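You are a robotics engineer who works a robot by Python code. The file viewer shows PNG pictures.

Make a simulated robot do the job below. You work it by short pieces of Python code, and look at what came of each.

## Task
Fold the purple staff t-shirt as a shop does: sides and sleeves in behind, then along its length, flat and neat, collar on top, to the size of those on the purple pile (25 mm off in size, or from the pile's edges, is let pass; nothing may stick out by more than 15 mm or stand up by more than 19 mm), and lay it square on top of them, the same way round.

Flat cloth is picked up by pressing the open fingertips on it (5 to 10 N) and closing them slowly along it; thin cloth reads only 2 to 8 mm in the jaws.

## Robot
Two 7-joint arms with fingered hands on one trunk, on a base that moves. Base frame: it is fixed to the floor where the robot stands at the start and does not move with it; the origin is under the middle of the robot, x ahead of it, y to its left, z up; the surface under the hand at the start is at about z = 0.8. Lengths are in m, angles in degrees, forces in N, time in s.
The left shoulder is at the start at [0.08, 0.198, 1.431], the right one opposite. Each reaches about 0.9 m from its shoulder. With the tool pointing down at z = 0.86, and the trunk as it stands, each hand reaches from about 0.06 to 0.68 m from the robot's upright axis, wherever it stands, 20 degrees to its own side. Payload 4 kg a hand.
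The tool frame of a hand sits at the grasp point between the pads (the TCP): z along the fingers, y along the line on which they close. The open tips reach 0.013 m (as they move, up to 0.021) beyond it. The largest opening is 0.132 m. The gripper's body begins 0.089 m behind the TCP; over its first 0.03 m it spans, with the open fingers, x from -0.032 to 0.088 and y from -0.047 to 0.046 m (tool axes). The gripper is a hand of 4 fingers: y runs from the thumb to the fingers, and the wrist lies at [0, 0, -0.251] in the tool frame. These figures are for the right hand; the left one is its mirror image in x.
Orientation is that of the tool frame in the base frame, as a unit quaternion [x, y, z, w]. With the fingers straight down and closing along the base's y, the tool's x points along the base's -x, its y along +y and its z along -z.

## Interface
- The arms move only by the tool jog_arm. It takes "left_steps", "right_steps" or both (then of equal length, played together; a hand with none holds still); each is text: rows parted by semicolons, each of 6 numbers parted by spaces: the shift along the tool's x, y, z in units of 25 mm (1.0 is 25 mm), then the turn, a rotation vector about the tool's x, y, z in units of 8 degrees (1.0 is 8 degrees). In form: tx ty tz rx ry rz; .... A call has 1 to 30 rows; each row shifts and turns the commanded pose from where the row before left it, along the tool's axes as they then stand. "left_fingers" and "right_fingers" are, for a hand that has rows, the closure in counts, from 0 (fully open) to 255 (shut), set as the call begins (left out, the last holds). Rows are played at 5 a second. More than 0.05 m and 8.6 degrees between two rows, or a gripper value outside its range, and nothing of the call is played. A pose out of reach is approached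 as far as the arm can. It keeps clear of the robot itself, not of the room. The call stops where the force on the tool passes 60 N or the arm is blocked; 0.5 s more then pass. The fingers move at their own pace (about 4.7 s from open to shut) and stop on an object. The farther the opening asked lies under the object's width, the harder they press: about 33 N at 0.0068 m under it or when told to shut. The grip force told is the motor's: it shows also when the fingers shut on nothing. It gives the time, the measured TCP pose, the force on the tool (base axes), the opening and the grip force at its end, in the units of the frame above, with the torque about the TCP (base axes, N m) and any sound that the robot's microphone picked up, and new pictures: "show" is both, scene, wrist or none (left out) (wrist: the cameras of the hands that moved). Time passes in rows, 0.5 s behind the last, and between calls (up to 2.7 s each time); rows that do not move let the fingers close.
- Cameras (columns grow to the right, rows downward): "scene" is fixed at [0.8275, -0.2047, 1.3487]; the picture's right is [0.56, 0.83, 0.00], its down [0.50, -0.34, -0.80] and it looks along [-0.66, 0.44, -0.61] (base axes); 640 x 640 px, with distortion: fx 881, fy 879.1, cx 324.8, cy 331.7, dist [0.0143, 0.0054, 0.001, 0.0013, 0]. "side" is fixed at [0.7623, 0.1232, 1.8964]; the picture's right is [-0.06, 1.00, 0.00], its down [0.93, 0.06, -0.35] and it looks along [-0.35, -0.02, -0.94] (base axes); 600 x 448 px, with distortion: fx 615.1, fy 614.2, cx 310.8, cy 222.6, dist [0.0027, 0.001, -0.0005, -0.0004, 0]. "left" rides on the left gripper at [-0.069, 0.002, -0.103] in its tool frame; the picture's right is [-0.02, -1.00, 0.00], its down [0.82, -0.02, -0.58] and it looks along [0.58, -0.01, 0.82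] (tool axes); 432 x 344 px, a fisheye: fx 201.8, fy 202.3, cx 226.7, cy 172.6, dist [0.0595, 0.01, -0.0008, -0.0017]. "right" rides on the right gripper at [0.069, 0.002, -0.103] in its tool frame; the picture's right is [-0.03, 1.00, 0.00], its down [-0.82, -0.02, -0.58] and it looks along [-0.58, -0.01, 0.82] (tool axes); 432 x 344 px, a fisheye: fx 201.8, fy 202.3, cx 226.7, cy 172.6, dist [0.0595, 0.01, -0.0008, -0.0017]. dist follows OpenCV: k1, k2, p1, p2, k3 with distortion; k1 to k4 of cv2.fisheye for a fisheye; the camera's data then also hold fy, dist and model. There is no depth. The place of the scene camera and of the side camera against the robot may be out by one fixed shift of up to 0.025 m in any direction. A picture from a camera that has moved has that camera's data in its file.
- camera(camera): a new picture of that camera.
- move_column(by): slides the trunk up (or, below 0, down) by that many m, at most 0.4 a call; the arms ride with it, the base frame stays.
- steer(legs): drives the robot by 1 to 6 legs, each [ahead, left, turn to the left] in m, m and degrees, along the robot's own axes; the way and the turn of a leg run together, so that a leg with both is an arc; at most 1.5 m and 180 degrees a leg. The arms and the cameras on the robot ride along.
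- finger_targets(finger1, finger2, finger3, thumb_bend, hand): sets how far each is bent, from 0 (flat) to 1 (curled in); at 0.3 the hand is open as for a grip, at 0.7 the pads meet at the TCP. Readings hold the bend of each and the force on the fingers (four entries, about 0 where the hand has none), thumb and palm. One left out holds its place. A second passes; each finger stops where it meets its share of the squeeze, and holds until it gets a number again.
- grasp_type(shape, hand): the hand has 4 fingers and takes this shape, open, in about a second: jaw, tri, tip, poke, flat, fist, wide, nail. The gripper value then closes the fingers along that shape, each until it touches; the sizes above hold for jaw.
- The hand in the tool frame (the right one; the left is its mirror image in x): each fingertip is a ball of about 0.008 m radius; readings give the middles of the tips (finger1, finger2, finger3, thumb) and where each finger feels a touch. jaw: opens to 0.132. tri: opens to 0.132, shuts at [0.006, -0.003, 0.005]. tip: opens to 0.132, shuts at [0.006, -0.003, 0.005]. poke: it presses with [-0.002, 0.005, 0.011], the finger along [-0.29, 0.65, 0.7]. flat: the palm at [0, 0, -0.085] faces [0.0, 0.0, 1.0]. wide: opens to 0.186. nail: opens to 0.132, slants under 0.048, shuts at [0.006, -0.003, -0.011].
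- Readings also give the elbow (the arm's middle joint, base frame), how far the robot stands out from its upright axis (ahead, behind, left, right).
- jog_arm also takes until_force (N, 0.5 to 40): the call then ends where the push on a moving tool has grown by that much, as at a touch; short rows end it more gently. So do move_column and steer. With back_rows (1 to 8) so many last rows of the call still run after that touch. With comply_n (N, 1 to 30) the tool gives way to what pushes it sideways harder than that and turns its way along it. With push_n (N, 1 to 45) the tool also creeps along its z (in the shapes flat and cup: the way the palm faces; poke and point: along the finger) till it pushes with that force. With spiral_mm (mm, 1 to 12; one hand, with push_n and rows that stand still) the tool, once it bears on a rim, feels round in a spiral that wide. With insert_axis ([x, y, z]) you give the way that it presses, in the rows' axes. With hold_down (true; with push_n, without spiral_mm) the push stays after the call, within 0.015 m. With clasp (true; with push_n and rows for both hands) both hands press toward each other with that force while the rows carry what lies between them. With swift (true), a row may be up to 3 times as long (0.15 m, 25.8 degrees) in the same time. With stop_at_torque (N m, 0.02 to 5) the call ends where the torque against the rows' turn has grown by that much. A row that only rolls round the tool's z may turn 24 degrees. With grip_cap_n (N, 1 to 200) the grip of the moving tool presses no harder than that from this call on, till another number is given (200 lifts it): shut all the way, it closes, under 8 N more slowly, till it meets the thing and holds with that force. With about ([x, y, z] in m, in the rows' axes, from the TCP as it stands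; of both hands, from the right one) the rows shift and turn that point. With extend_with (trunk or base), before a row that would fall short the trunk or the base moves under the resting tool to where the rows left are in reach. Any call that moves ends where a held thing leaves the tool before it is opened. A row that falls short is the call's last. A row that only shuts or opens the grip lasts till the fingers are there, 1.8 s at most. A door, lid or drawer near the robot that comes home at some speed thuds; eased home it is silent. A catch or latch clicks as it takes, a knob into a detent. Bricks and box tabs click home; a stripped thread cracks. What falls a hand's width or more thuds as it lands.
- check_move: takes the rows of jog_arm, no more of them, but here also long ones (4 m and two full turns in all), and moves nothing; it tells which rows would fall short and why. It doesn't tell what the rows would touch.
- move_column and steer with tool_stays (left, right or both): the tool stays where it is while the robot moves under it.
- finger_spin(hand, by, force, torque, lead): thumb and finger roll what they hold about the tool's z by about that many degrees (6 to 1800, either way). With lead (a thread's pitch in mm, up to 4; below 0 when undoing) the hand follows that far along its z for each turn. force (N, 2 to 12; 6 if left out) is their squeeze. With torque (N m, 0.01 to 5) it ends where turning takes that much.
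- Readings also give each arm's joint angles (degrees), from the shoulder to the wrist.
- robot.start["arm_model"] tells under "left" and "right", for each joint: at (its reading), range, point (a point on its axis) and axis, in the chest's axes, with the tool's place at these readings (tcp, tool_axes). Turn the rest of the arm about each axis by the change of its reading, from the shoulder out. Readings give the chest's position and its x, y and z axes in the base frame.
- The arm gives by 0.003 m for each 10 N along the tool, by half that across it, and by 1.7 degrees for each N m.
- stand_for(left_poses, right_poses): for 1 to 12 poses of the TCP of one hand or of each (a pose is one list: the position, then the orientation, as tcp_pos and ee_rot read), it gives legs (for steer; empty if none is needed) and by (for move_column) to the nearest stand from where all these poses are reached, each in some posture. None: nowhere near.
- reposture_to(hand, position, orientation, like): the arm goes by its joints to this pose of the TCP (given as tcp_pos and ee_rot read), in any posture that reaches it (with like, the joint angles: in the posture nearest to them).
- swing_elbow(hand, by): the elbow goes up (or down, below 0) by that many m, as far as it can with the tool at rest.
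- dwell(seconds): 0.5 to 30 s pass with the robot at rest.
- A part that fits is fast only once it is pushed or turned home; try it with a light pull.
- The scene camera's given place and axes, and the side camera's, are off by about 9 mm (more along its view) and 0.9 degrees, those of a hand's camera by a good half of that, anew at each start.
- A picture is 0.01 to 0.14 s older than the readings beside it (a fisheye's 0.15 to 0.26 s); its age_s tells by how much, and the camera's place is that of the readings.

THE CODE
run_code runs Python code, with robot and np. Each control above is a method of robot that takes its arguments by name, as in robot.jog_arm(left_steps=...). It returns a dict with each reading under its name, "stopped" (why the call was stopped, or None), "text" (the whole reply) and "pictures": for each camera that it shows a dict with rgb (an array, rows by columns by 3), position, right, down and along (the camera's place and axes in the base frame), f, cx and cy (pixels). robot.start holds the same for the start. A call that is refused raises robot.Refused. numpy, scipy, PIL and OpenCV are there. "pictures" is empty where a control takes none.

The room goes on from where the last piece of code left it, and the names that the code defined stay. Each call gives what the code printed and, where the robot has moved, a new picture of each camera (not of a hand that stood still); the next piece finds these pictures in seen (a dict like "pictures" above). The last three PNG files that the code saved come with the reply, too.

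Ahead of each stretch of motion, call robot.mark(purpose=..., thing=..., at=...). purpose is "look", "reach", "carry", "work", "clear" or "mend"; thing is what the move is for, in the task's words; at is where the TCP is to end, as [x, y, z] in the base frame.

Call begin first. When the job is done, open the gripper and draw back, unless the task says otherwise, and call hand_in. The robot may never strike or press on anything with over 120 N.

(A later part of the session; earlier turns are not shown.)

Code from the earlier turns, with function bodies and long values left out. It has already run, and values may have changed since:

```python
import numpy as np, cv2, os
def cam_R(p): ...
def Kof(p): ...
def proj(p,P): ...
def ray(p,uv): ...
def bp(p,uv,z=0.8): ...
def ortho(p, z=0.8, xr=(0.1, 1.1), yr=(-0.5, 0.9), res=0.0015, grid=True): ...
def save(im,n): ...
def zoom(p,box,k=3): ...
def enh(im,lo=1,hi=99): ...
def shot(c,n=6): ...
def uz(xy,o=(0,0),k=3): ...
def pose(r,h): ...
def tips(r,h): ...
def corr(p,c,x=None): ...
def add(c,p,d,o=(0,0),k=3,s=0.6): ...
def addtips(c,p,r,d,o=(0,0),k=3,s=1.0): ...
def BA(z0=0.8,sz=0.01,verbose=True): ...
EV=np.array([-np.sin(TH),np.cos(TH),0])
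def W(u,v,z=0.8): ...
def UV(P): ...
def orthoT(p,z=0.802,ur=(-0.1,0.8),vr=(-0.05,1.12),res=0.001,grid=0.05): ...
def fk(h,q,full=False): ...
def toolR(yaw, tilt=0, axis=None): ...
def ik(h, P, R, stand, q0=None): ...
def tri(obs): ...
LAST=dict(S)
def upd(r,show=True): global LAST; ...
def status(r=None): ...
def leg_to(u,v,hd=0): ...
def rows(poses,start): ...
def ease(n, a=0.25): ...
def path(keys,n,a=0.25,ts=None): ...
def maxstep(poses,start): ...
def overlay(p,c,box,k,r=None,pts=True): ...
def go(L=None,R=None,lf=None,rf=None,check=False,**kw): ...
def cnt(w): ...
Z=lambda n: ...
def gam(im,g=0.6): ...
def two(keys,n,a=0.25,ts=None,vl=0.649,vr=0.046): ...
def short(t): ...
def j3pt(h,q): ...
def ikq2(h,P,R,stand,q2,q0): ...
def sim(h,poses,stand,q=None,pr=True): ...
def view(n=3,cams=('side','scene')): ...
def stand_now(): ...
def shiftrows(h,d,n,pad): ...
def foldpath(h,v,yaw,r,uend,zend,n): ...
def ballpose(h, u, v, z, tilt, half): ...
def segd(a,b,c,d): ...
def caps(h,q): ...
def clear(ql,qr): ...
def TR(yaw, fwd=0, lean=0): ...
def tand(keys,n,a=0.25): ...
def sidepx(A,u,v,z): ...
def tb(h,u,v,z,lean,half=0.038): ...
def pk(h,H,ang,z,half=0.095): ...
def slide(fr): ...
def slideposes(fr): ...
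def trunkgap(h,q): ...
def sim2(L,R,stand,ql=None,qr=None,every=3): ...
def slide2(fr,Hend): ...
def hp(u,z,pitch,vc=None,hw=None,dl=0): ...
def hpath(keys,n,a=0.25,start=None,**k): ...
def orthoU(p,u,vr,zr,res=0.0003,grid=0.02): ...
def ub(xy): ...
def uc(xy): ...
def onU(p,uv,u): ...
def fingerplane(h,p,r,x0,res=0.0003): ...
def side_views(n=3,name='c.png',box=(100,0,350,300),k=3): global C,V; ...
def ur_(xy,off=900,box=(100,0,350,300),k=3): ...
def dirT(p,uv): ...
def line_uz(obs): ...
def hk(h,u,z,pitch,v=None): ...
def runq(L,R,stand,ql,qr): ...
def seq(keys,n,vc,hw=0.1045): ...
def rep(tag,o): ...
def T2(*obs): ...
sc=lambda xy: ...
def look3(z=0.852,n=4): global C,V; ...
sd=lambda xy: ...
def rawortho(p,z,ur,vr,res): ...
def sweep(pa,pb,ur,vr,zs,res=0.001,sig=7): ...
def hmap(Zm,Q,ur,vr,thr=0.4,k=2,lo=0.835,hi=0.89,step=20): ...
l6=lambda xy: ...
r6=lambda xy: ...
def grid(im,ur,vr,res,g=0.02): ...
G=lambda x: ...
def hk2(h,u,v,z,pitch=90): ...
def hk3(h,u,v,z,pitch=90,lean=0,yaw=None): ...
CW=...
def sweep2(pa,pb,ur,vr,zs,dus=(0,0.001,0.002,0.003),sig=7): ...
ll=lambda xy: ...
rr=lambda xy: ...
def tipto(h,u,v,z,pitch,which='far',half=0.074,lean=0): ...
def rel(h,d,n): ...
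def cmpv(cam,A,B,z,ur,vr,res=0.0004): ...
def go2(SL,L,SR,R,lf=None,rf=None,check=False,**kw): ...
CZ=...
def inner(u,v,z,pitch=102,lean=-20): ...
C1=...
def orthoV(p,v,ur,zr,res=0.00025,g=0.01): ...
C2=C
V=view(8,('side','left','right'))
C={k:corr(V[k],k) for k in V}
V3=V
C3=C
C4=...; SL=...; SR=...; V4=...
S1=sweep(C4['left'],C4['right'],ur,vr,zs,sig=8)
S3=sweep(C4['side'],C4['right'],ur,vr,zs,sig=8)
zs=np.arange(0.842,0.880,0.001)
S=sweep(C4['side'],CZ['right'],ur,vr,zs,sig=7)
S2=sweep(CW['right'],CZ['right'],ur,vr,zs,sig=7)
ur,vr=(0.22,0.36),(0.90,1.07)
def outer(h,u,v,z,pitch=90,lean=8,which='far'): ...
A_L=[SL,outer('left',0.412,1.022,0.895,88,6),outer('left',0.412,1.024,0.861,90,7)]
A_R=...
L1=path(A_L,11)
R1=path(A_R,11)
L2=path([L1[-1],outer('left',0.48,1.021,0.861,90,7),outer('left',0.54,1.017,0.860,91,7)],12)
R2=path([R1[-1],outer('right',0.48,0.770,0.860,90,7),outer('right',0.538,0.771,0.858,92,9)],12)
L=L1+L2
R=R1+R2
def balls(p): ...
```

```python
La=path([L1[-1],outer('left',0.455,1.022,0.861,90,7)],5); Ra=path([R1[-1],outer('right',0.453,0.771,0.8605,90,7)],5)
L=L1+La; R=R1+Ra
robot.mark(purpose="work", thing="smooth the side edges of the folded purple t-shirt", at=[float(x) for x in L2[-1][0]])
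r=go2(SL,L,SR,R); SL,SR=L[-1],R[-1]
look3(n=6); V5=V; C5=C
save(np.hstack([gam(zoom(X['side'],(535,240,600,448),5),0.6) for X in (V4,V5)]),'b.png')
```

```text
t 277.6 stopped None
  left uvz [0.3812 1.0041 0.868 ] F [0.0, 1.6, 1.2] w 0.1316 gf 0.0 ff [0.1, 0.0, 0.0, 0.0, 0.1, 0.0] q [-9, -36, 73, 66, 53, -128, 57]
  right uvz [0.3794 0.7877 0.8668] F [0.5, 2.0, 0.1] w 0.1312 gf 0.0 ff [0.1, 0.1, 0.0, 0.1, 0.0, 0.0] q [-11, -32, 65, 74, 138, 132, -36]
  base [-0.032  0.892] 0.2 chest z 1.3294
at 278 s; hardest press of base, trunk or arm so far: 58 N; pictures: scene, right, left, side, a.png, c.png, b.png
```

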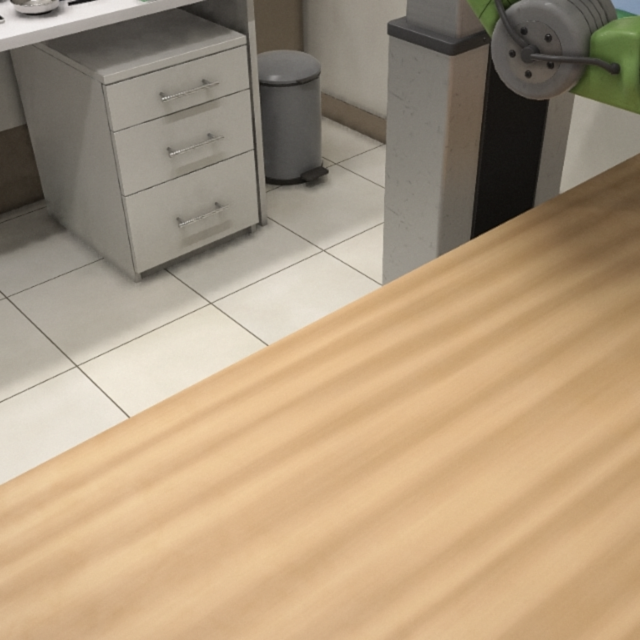

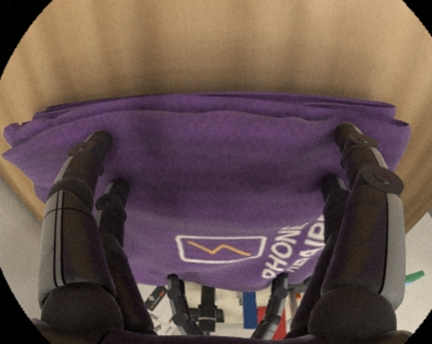

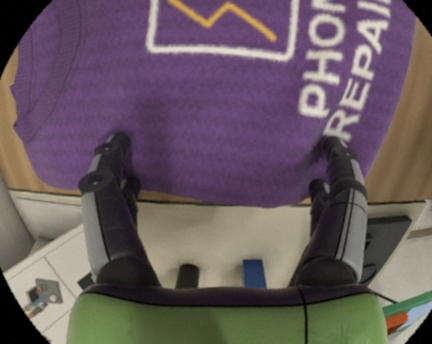

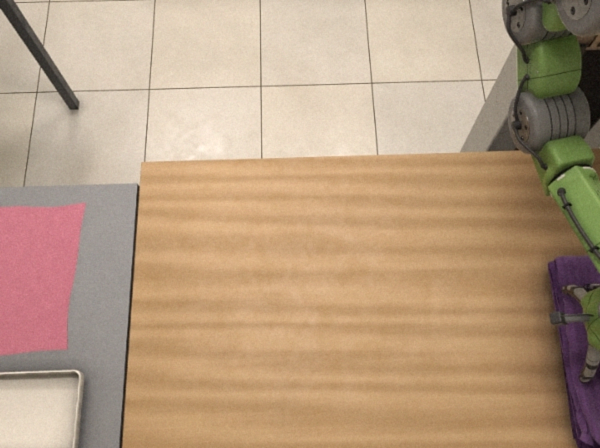

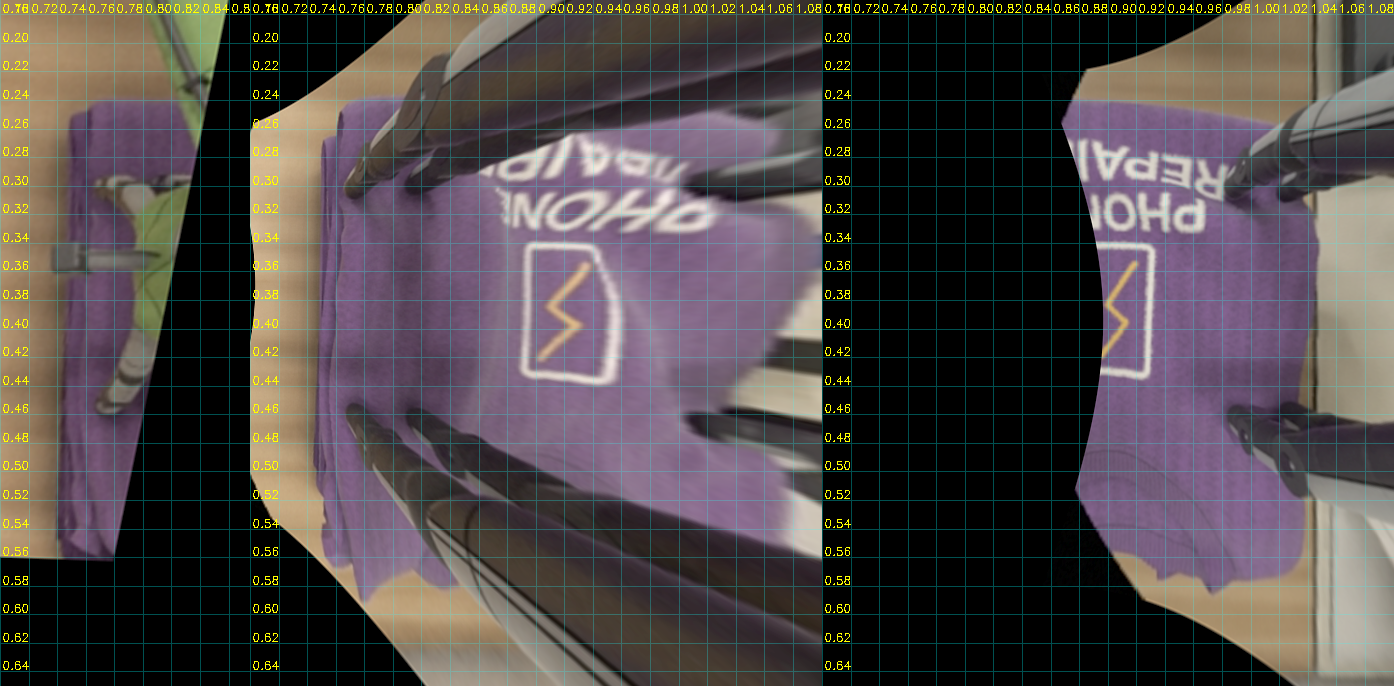

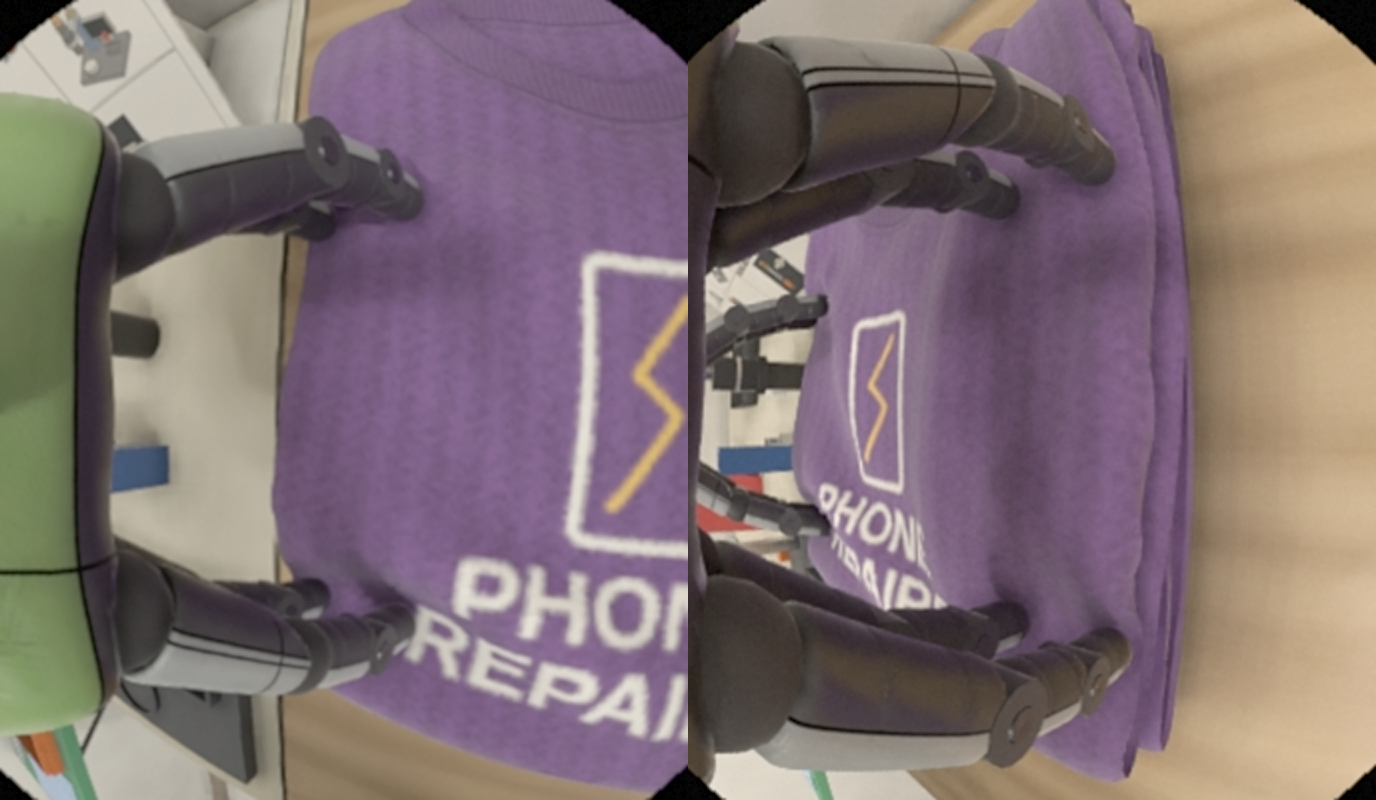

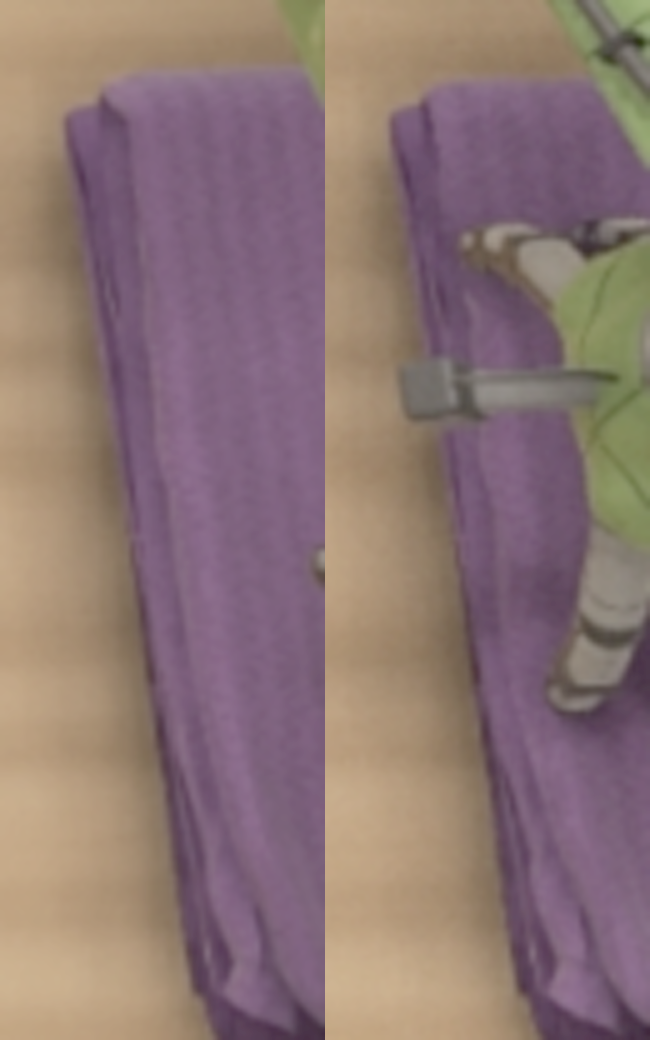

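```python
L=path([SL,outer('left',0.29,1.022,0.8605,87,7,'near'),outer('left',0.266,1.022,0.8595,84,7,'near')],10)
R=path([SR,outer('right',0.478,0.770,0.860,95,8),outer('right',0.538,0.771,0.8575,99,12)],10)
sim2(L,R,stand_now(),every=9)
robot.mark(purpose="work", thing="smooth the side edges of the folded purple t-shirt", at=[float(x) for x in R[-1][0]])
r=go2(SL,L,SR,R); SL,SR=L[-1],R[-1]
look3(n=6); V6=V; C6=C
save(np.hstack([gam(zoom(X['side'],(535,240,600,448),5),0.6) for X in (V4,V5,V6)]),'b.png')
for h in ('left','right'): print(h,np.round([UV(p) for p in tips(LAST,h)],4).tolist())
```

```text
0 [-10, -36, 73, 67, 53, -128, 56] 0 [-10, -30, 65, 71, 138, 134, -37] 0 (0.103, 'cam', 'wrist') (0.04, 0.041)
   9 [-12, -50, 71, 83, 47, -121, 54] 0 [-5, -2, 58, 45, 140, 139, -46] 0 (0.171, 'cam', 'wrist') (0.052, 0.093)
   worst arms 0.103 trunk 0.04
t 280.2 stopped None
  left uvz [0.3396 1.0045 0.8742] F [1.8, 0.4, 0.8] w 0.1316 gf 0.0 ff [0.0, 0.0, 0.0, 0.0, 0.1, 0.0] q [-12, -50, 72, 83, 47, -120, 54]
  right uvz [0.466  0.7847 0.8772] F [-2.0, 1.8, 0.3] w 0.1313 gf 0.1 ff [0.1, 0.0, 0.1, 0.0, 0.1, 0.1] q [-5, -3, 59, 46, 140, 140, -46]
  base [-0.032  0.892] 0.2 chest z 1.3294
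left [[0.4129, 0.9865, 0.8791], [0.4138, 1.0229, 0.8753], [0.2659, 1.0204, 0.8586], [0.2661, 0.985, 0.8639]]
right [[0.3912, 0.7651, 0.8801], [0.3919, 0.7997, 0.887], [0.538, 0.8069, 0.8648], [0.5386, 0.771, 0.8574]]
at 280 s; hardest press of base, trunk or arm so far: 58 N; pictures: scene, right, left, side, a.png, c.png, b.png
```

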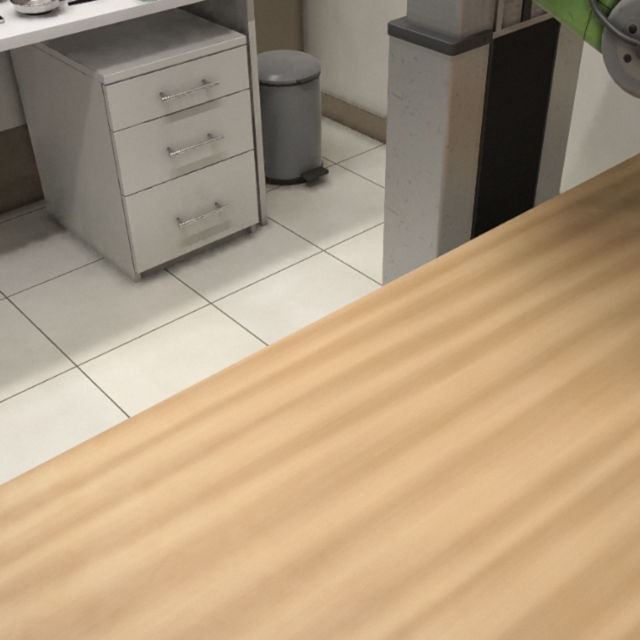

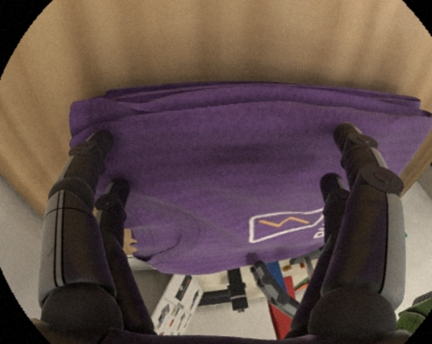

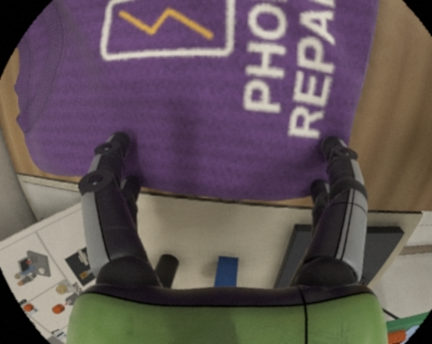

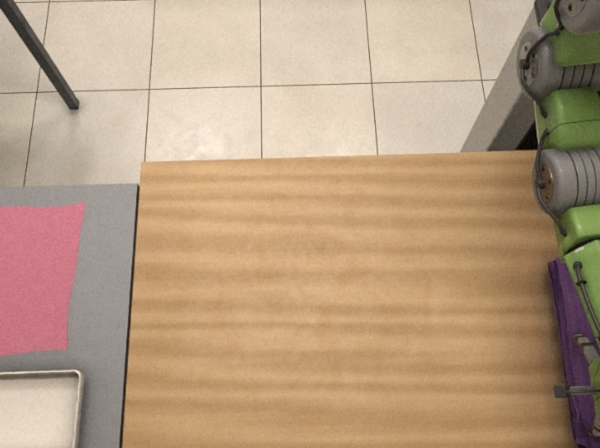

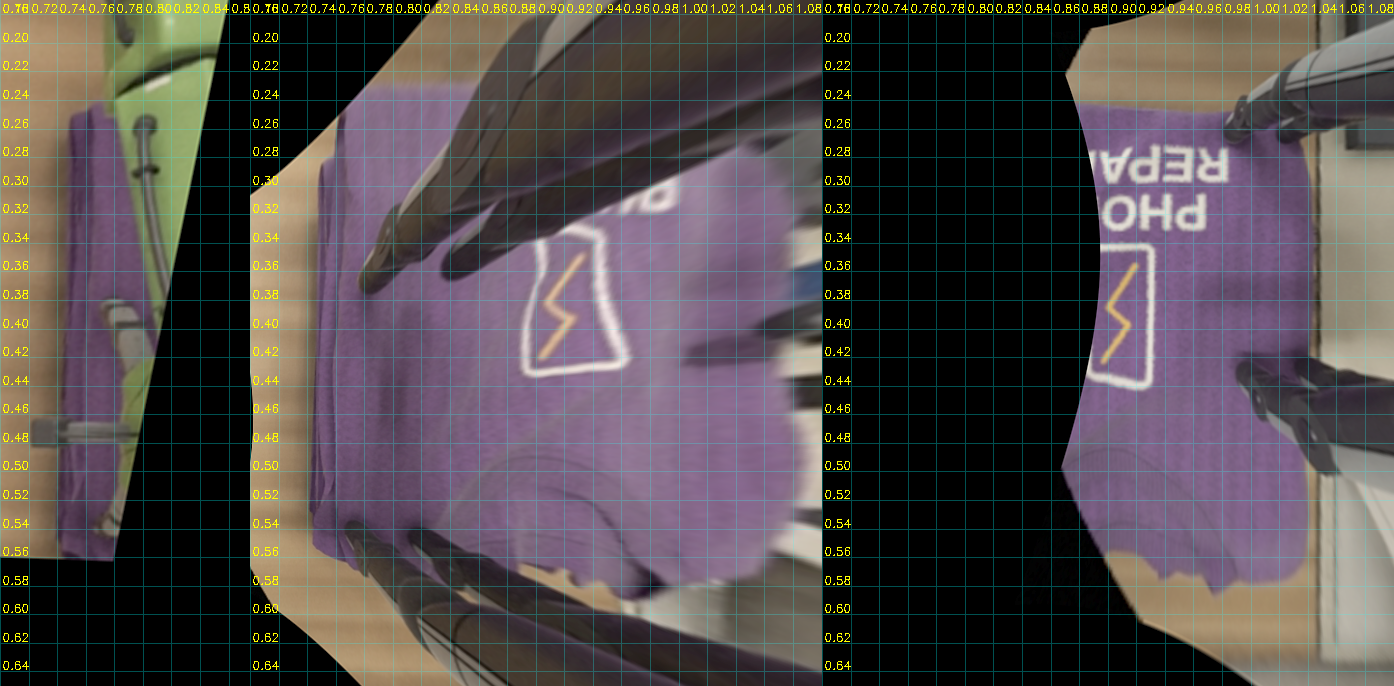

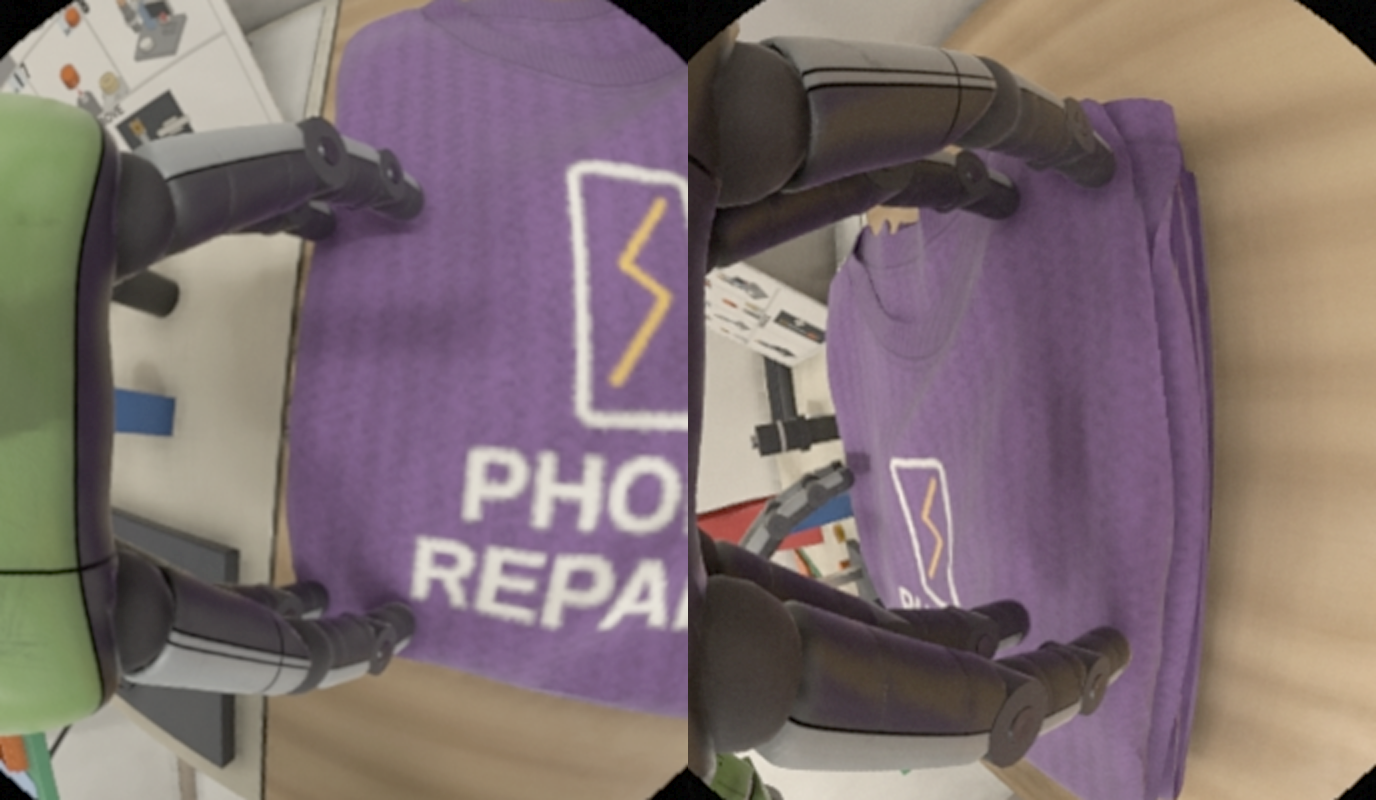

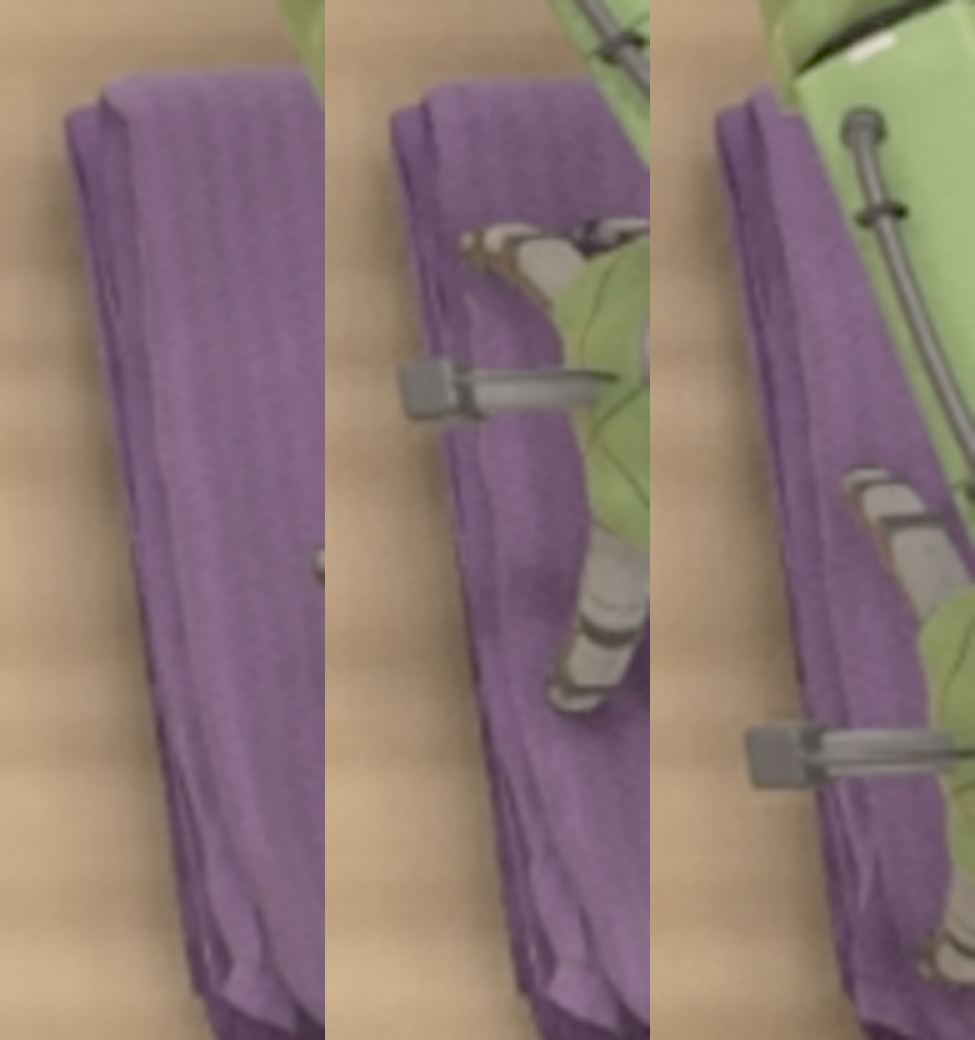

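```python
KL=[SL,outer('left',0.268,1.022,0.882,85,7,'near'),outer('left',0.47,1.021,0.897,89,7),outer('left',0.506,1.020,0.882,90,7),outer('left',0.506,1.020,0.859,90,7)]
KR=[SR,outer('right',0.540,0.759,0.8545,100,21),outer('right',0.541,0.7495,0.846,101,29),outer('right',0.541,0.747,0.833,101,34)]
L=path(KL,13); R=path(KR,13)
print(maxstep(L,SL),maxstep(R,SR))
sim2(L,R,stand_now(),every=4); t=go2(SL,L,SR,R,check=True); print(short(t))
for p in R[1::3]+[R[-1]]: print(balls(p))
if 'every row is in reach' in t:
    robot.mark(purpose="work", thing="tuck in the hem corner of the purple t-shirt", at=[float(x) for x in R[-1][0]])
    r=go2(SL,L,SR,R); SL,SR=L[-1],R[-1]
    V=view(6,('side','left','right')); C={k:corr(V[k],k) for k in V}; V7=V; C7=C
    save(orthoV(C['right'],0.755,(0.30,0.62),(0.79,0.90),0.0002),'a.png')
    for h in ('left','right'): print(h,np.round([UV(p) for p in tips(LAST,h)],4).tolist())
```

```text
(np.float64(0.016285740662135974), np.float64(0.9396780554095764)) (np.float64(0.004576417781314744), np.float64(2.3558284376254557))
   0 [-12, -50, 73, 83, 48, -122, 55] 0 [-4, -2, 58, 45, 140, 140, -47] 0 (0.173, 'cam', 'wrist') (0.052, 0.093)
   4 [-10, -44, 79, 73, 54, -130, 59] 0 [2, -1, 56, 43, 147, 140, -52] 0 (0.178, 'hand', 'hand') (0.046, 0.098)
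   8 [-9, -26, 75, 57, 55, -132, 59] 0 [8, 3, 52, 40, 155, 140, -58] 0 (0.173, 'hand', 'hand') (0.045, 0.109)
   12 [-9, -22, 69, 55, 52, -126, 54] 0 [10, 5, 48, 39, 160, 138, -60] 0 (0.169, 'cam', 'hand') (0.052, 0.116)
   worst arms 0.169 trunk 0.037
every row is in reach
[[0.392, 0.762, 0.88], [0.392, 0.797, 0.889], [0.539, 0.803, 0.866], [0.539, 0.768, 0.857]]
[[0.394, 0.75, 0.878], [0.394, 0.783, 0.891], [0.54, 0.793, 0.867], [0.54, 0.759, 0.855]]
[[0.396, 0.737, 0.872], [0.396, 0.769, 0.889], [0.541, 0.782, 0.865], [0.541, 0.75, 0.848]]
[[0.396, 0.732, 0.861], [0.396, 0.762, 0.881], [0.541, 0.777, 0.857], [0.541, 0.747, 0.837]]
[[0.396, 0.731, 0.856], [0.396, 0.761, 0.877], [0.541, 0.777, 0.853], [0.541, 0.747, 0.833]]
t 283.3 stopped None
  left uvz [0.4321 1.0022 0.866 ] F [0.4, 0.6, 1.9] w 0.1316 gf 0.0 ff [0.0, 0.0, 0.0, 0.1, 0.1, 0.0] q [-8, -23, 69, 56, 52, -126, 54]
  right uvz [0.4701 0.7499 0.8592] F [-0.4, 0.7, 4.3] w 0.132 gf 0.1 ff [0.1, 0.1, 0.0, 0.1, 0.1, 0.0] q [10, 4, 49, 39, 160, 138, -60]
  base [-0.032  0.892] 0.2 chest z 1.3301
left [[0.5054, 0.9835, 0.8635], [0.5062, 1.0199, 0.8595], [0.3583, 1.0197, 0.8579], [0.3578, 0.9832, 0.8633]]
right [[0.3957, 0.7292, 0.8563], [0.3962, 0.7588, 0.8755], [0.5416, 0.7766, 0.8544], [0.5428, 0.7459, 0.8337]]
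at 283 s; hardest press of base, trunk or arm so far: 58 N; pictures: scene, right, left, side, a.png
```

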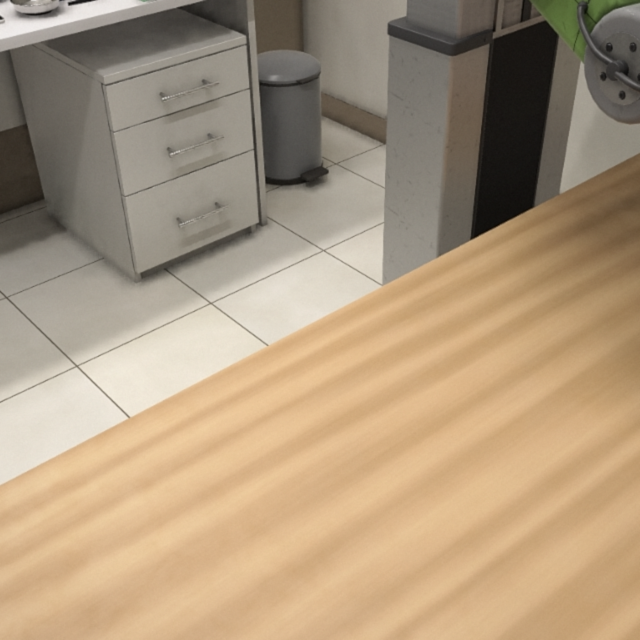

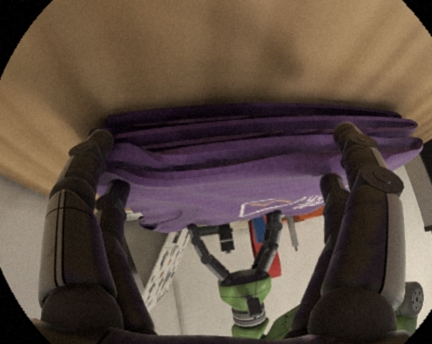

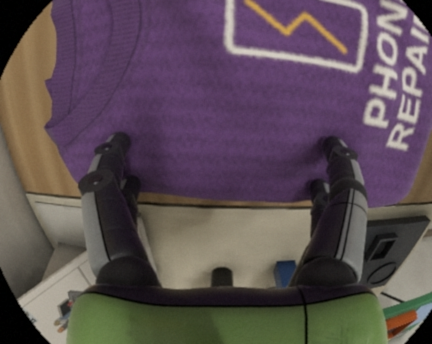

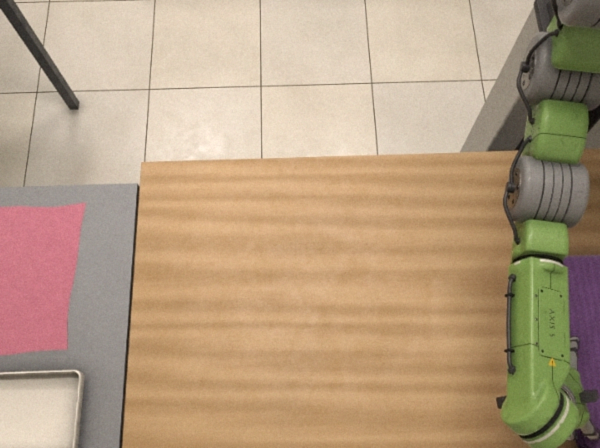

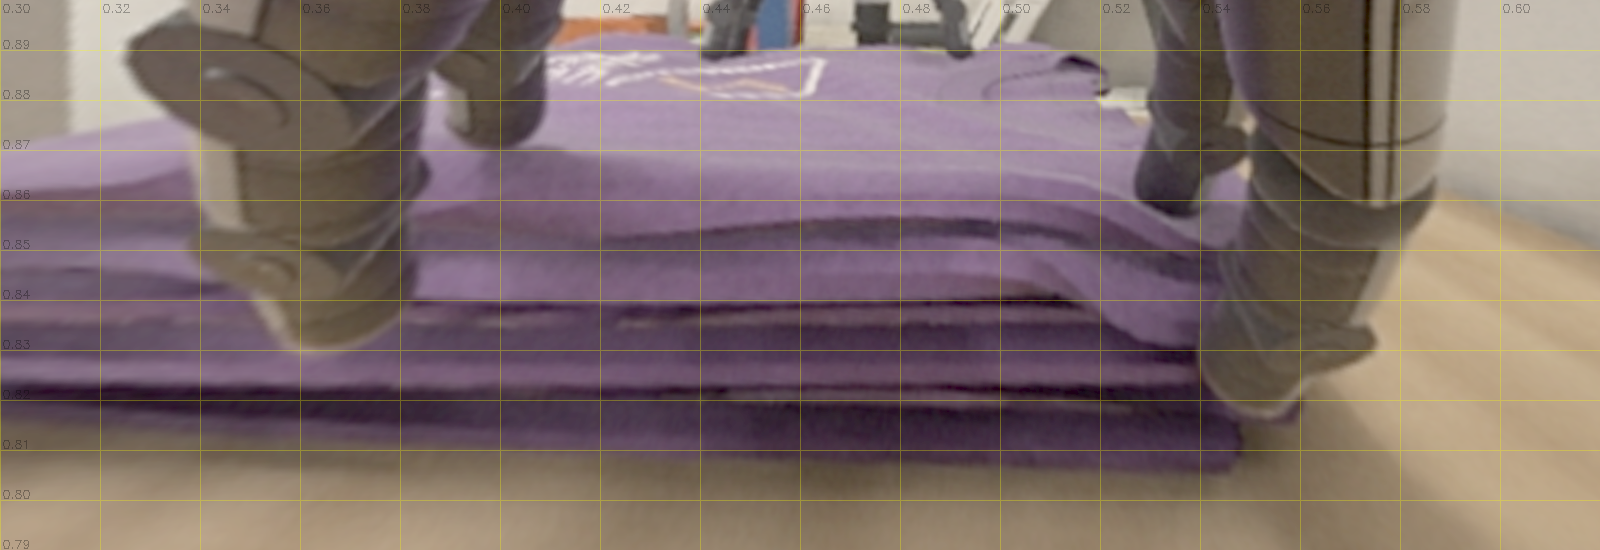

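```python
KL=[SL,outer('left',0.506,1.020,0.89,90,7),hk3('left',0.44,1.0,0.945,87,3)]
KR=[SR,outer('right',0.542,0.733,0.841,101,33),outer('right',0.56,0.70,0.853,100,26),outer('right',0.578,0.69,0.862,99,22)]
L=path(KL,9); R=path(KR,9)
sim2(L,R,stand_now(),every=4); t=go2(SL,L,SR,R,check=True); print(short(t))
if 'every row is in reach' in t:
    robot.mark(purpose="clear", thing="folded purple t-shirt", at=[float(x) for x in R[-1][0]])
    r=go2(SL,L,SR,R); SL,SR=L[-1],R[-1]
    V=view(16,('side','left','right')); C={k:corr(V[k],k) for k in V}; V8=V; C8=C
    save(np.vstack([orthoV(C['right'],0.762,(0.30,0.62),(0.79,0.90),0.0002)]),'a.png')
    print({k:np.round(UV(C[k]['position']),4) for k in C})
```

```text
0 [-9, -22, 69, 55, 52, -127, 55] 0 [10, 5, 49, 38, 159, 138, -60] 0 (0.173, 'cam', 'hand') (0.052, 0.116)
   4 [-9, -24, 77, 55, 55, -134, 60] 0 [12, 6, 52, 36, 152, 140, -63] 0 (0.214, 'hand', 'hand') (0.048, 0.121)
   8 [-12, -24, 82, 54, 55, -138, 65] 0 [10, 11, 51, 34, 148, 139, -60] 0 (0.226, 'cam', 'wrist') (0.05, 0.132)
   worst arms 0.173 trunk 0.048
every row is in reach
t 285.8 stopped None
  left uvz [0.4403 0.9995 0.9446] F [0.6, 0.6, -1.1] w 0.132 gf 0.1 ff [0.0, 0.0, 0.0, 0.1, 0.0, 0.0] q [-12, -25, 82, 55, 56, -139, 66]
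  right uvz [0.5061 0.6996 0.8835] F [-0.5, 2.7, -0.1] w 0.1312 gf 0.0 ff [0.0, 0.1, 0.1, 0.0, 0.0, 0.0] q [10, 10, 52, 35, 148, 140, -61]
  base [-0.032  0.892] 0.2 chest z 1.3281
{'side': array([0.5573, 0.3116, 1.9007]), 'left': array([0.4359, 0.9306, 1.06  ]), 'right': array([0.5174, 0.6036, 0.9493])}
at 286 s; hardest press of base, trunk or arm so far: 58 N; pictures: scene, right, left, side, a.png
```

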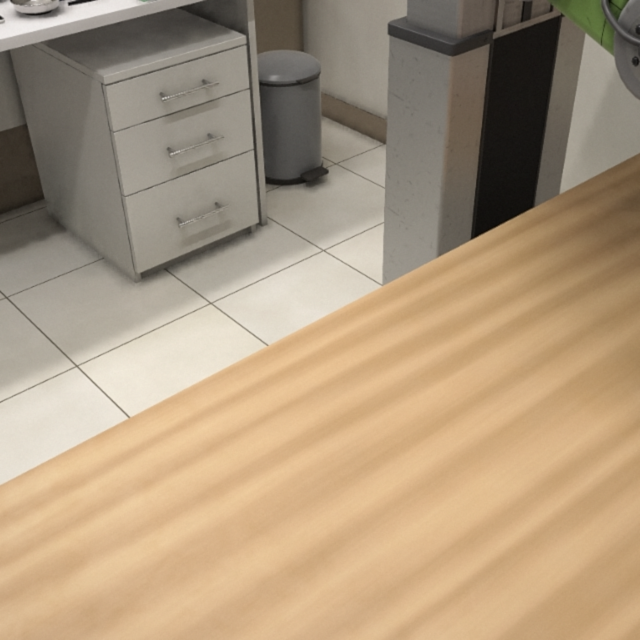

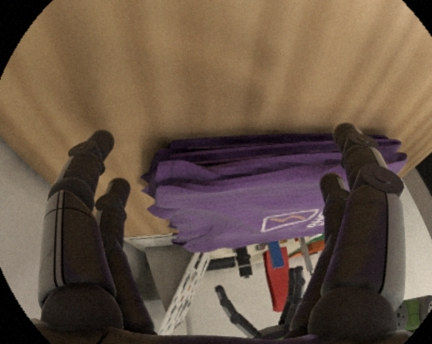

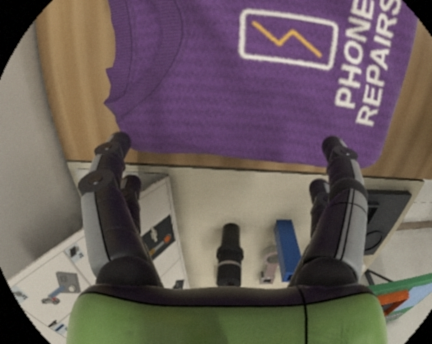

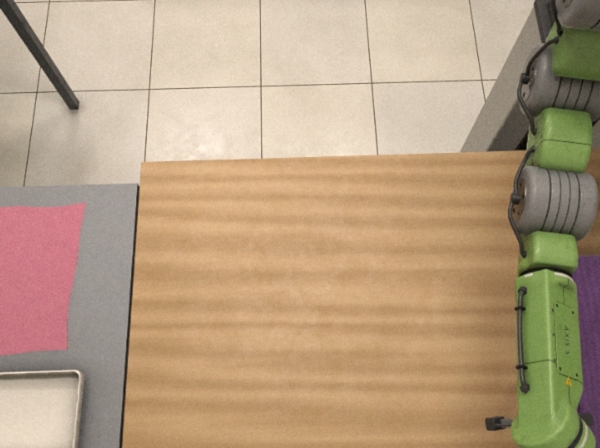

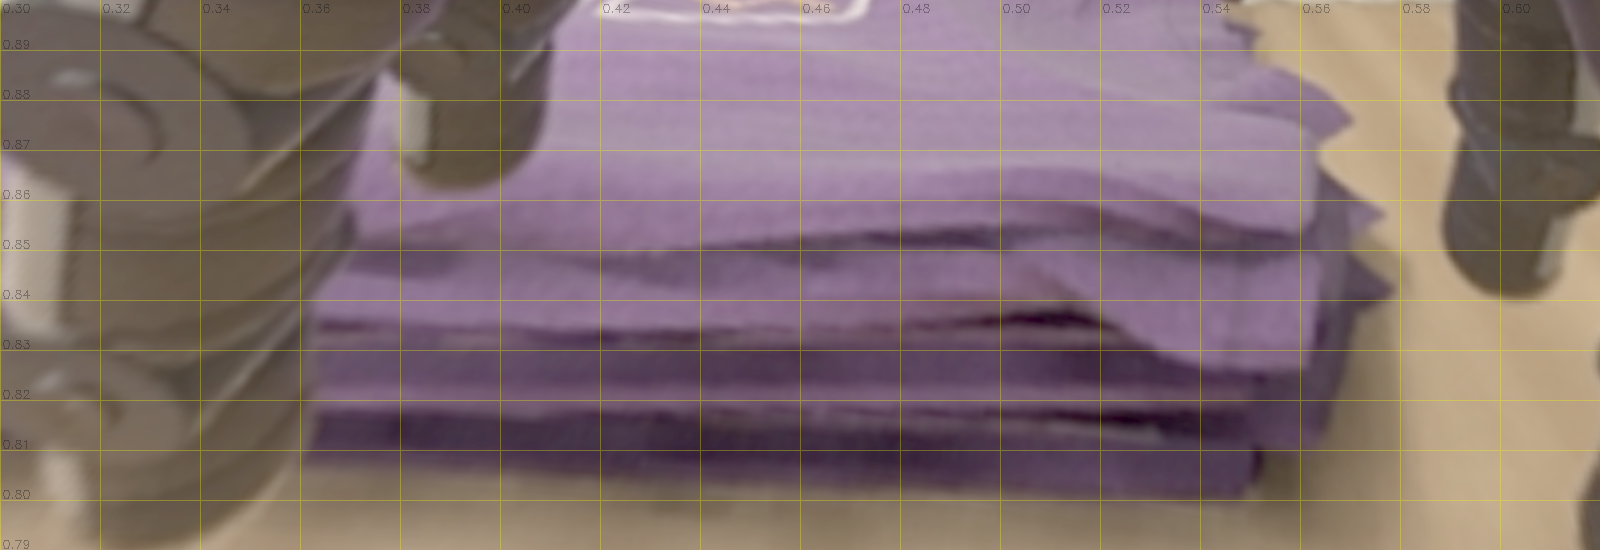

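```python
KR=[SR,outer('right',0.565,0.72,0.90,95,13),hk3('right',0.455,0.795,0.95,88)]
R=path(KR,10)
sim2([SL]*10,R,stand_now(),every=4); t=go2(None,None,SR,R,check=True); print(short(t))
if 'every row is in reach' in t:
    robot.mark(purpose="clear", thing="folded purple t-shirt", at=[float(x) for x in R[-1][0]])
    r=go2(None,None,SR,R); SR=R[-1]
    look3(n=16); V9=V; C9=C
    zs=np.arange(0.840,0.884,0.001); ur,vr=(0.22,0.61),(0.80,1.06)
    S=sweep(C['left'],C['right'],ur,vr,zs,sig=8)
    save(hmap(zs[S.argmax(0)],S.max(0),ur,vr,thr=0.45,step=14,k=3),'b.png')
    ur,vr=(0.40,0.62),(0.72,1.06)
    save(np.vstack([grid(gam(rawortho(C['right'],0.85,ur,vr,0.0003),0.55),ur,vr,0.0003)]),'c.png')
    print({k:np.round(UV(C[k]['position']),4) for k in C})
```

```text
0 [-12, -24, 81, 55, 56, -139, 66] 0 [9, 10, 52, 35, 146, 140, -60] 0 (0.219, 'cam', 'wrist') (0.05, 0.128)
   4 [-12, -24, 81, 55, 56, -139, 66] 0 [-1, -4, 66, 46, 135, 143, -53] 0 (0.147, 'cam', 'wrist') (0.05, 0.089)
   8 [-12, -24, 81, 55, 56, -139, 66] 0 [-13, -15, 75, 54, 122, 145, -45] 0 (0.077, 'cam', 'wrist') (0.05, 0.069)
   9 [-12, -24, 81, 55, 56, -139, 66] 0 [-14, -16, 75, 54, 121, 146, -44] 0 (0.071, 'cam', 'wrist') (0.05, 0.068)
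   worst arms 0.071 trunk 0.05
every row is in reach
t 288.1 stopped None
  left uvz [0.4404 1.0001 0.9443] F [0.7, 0.6, -1.3] w 0.132 gf 0.0 ff [0.0, 0.1, 0.0, 0.0, 0.0, 0.1] q [-12, -25, 82, 55, 56, -139, 66]
  right uvz [0.4556 0.795  0.9497] F [0.7, 0.9, 0.4] w 0.1312 gf 0.1 ff [0.1, 0.0, 0.1, 0.1, 0.0, 0.0] q [-14, -16, 75, 55, 121, 146, -44]
  base [-0.032  0.892] 0.2 chest z 1.3281
{'side': array([0.5573, 0.3116, 1.9007]), 'left': array([0.436 , 0.9313, 1.0597]), 'right': array([0.4478, 0.7309, 1.0472])}
at 288 s; hardest press of base, trunk or arm so far: 58 N; pictures: scene, right, side, a.png, b.png, c.png
```

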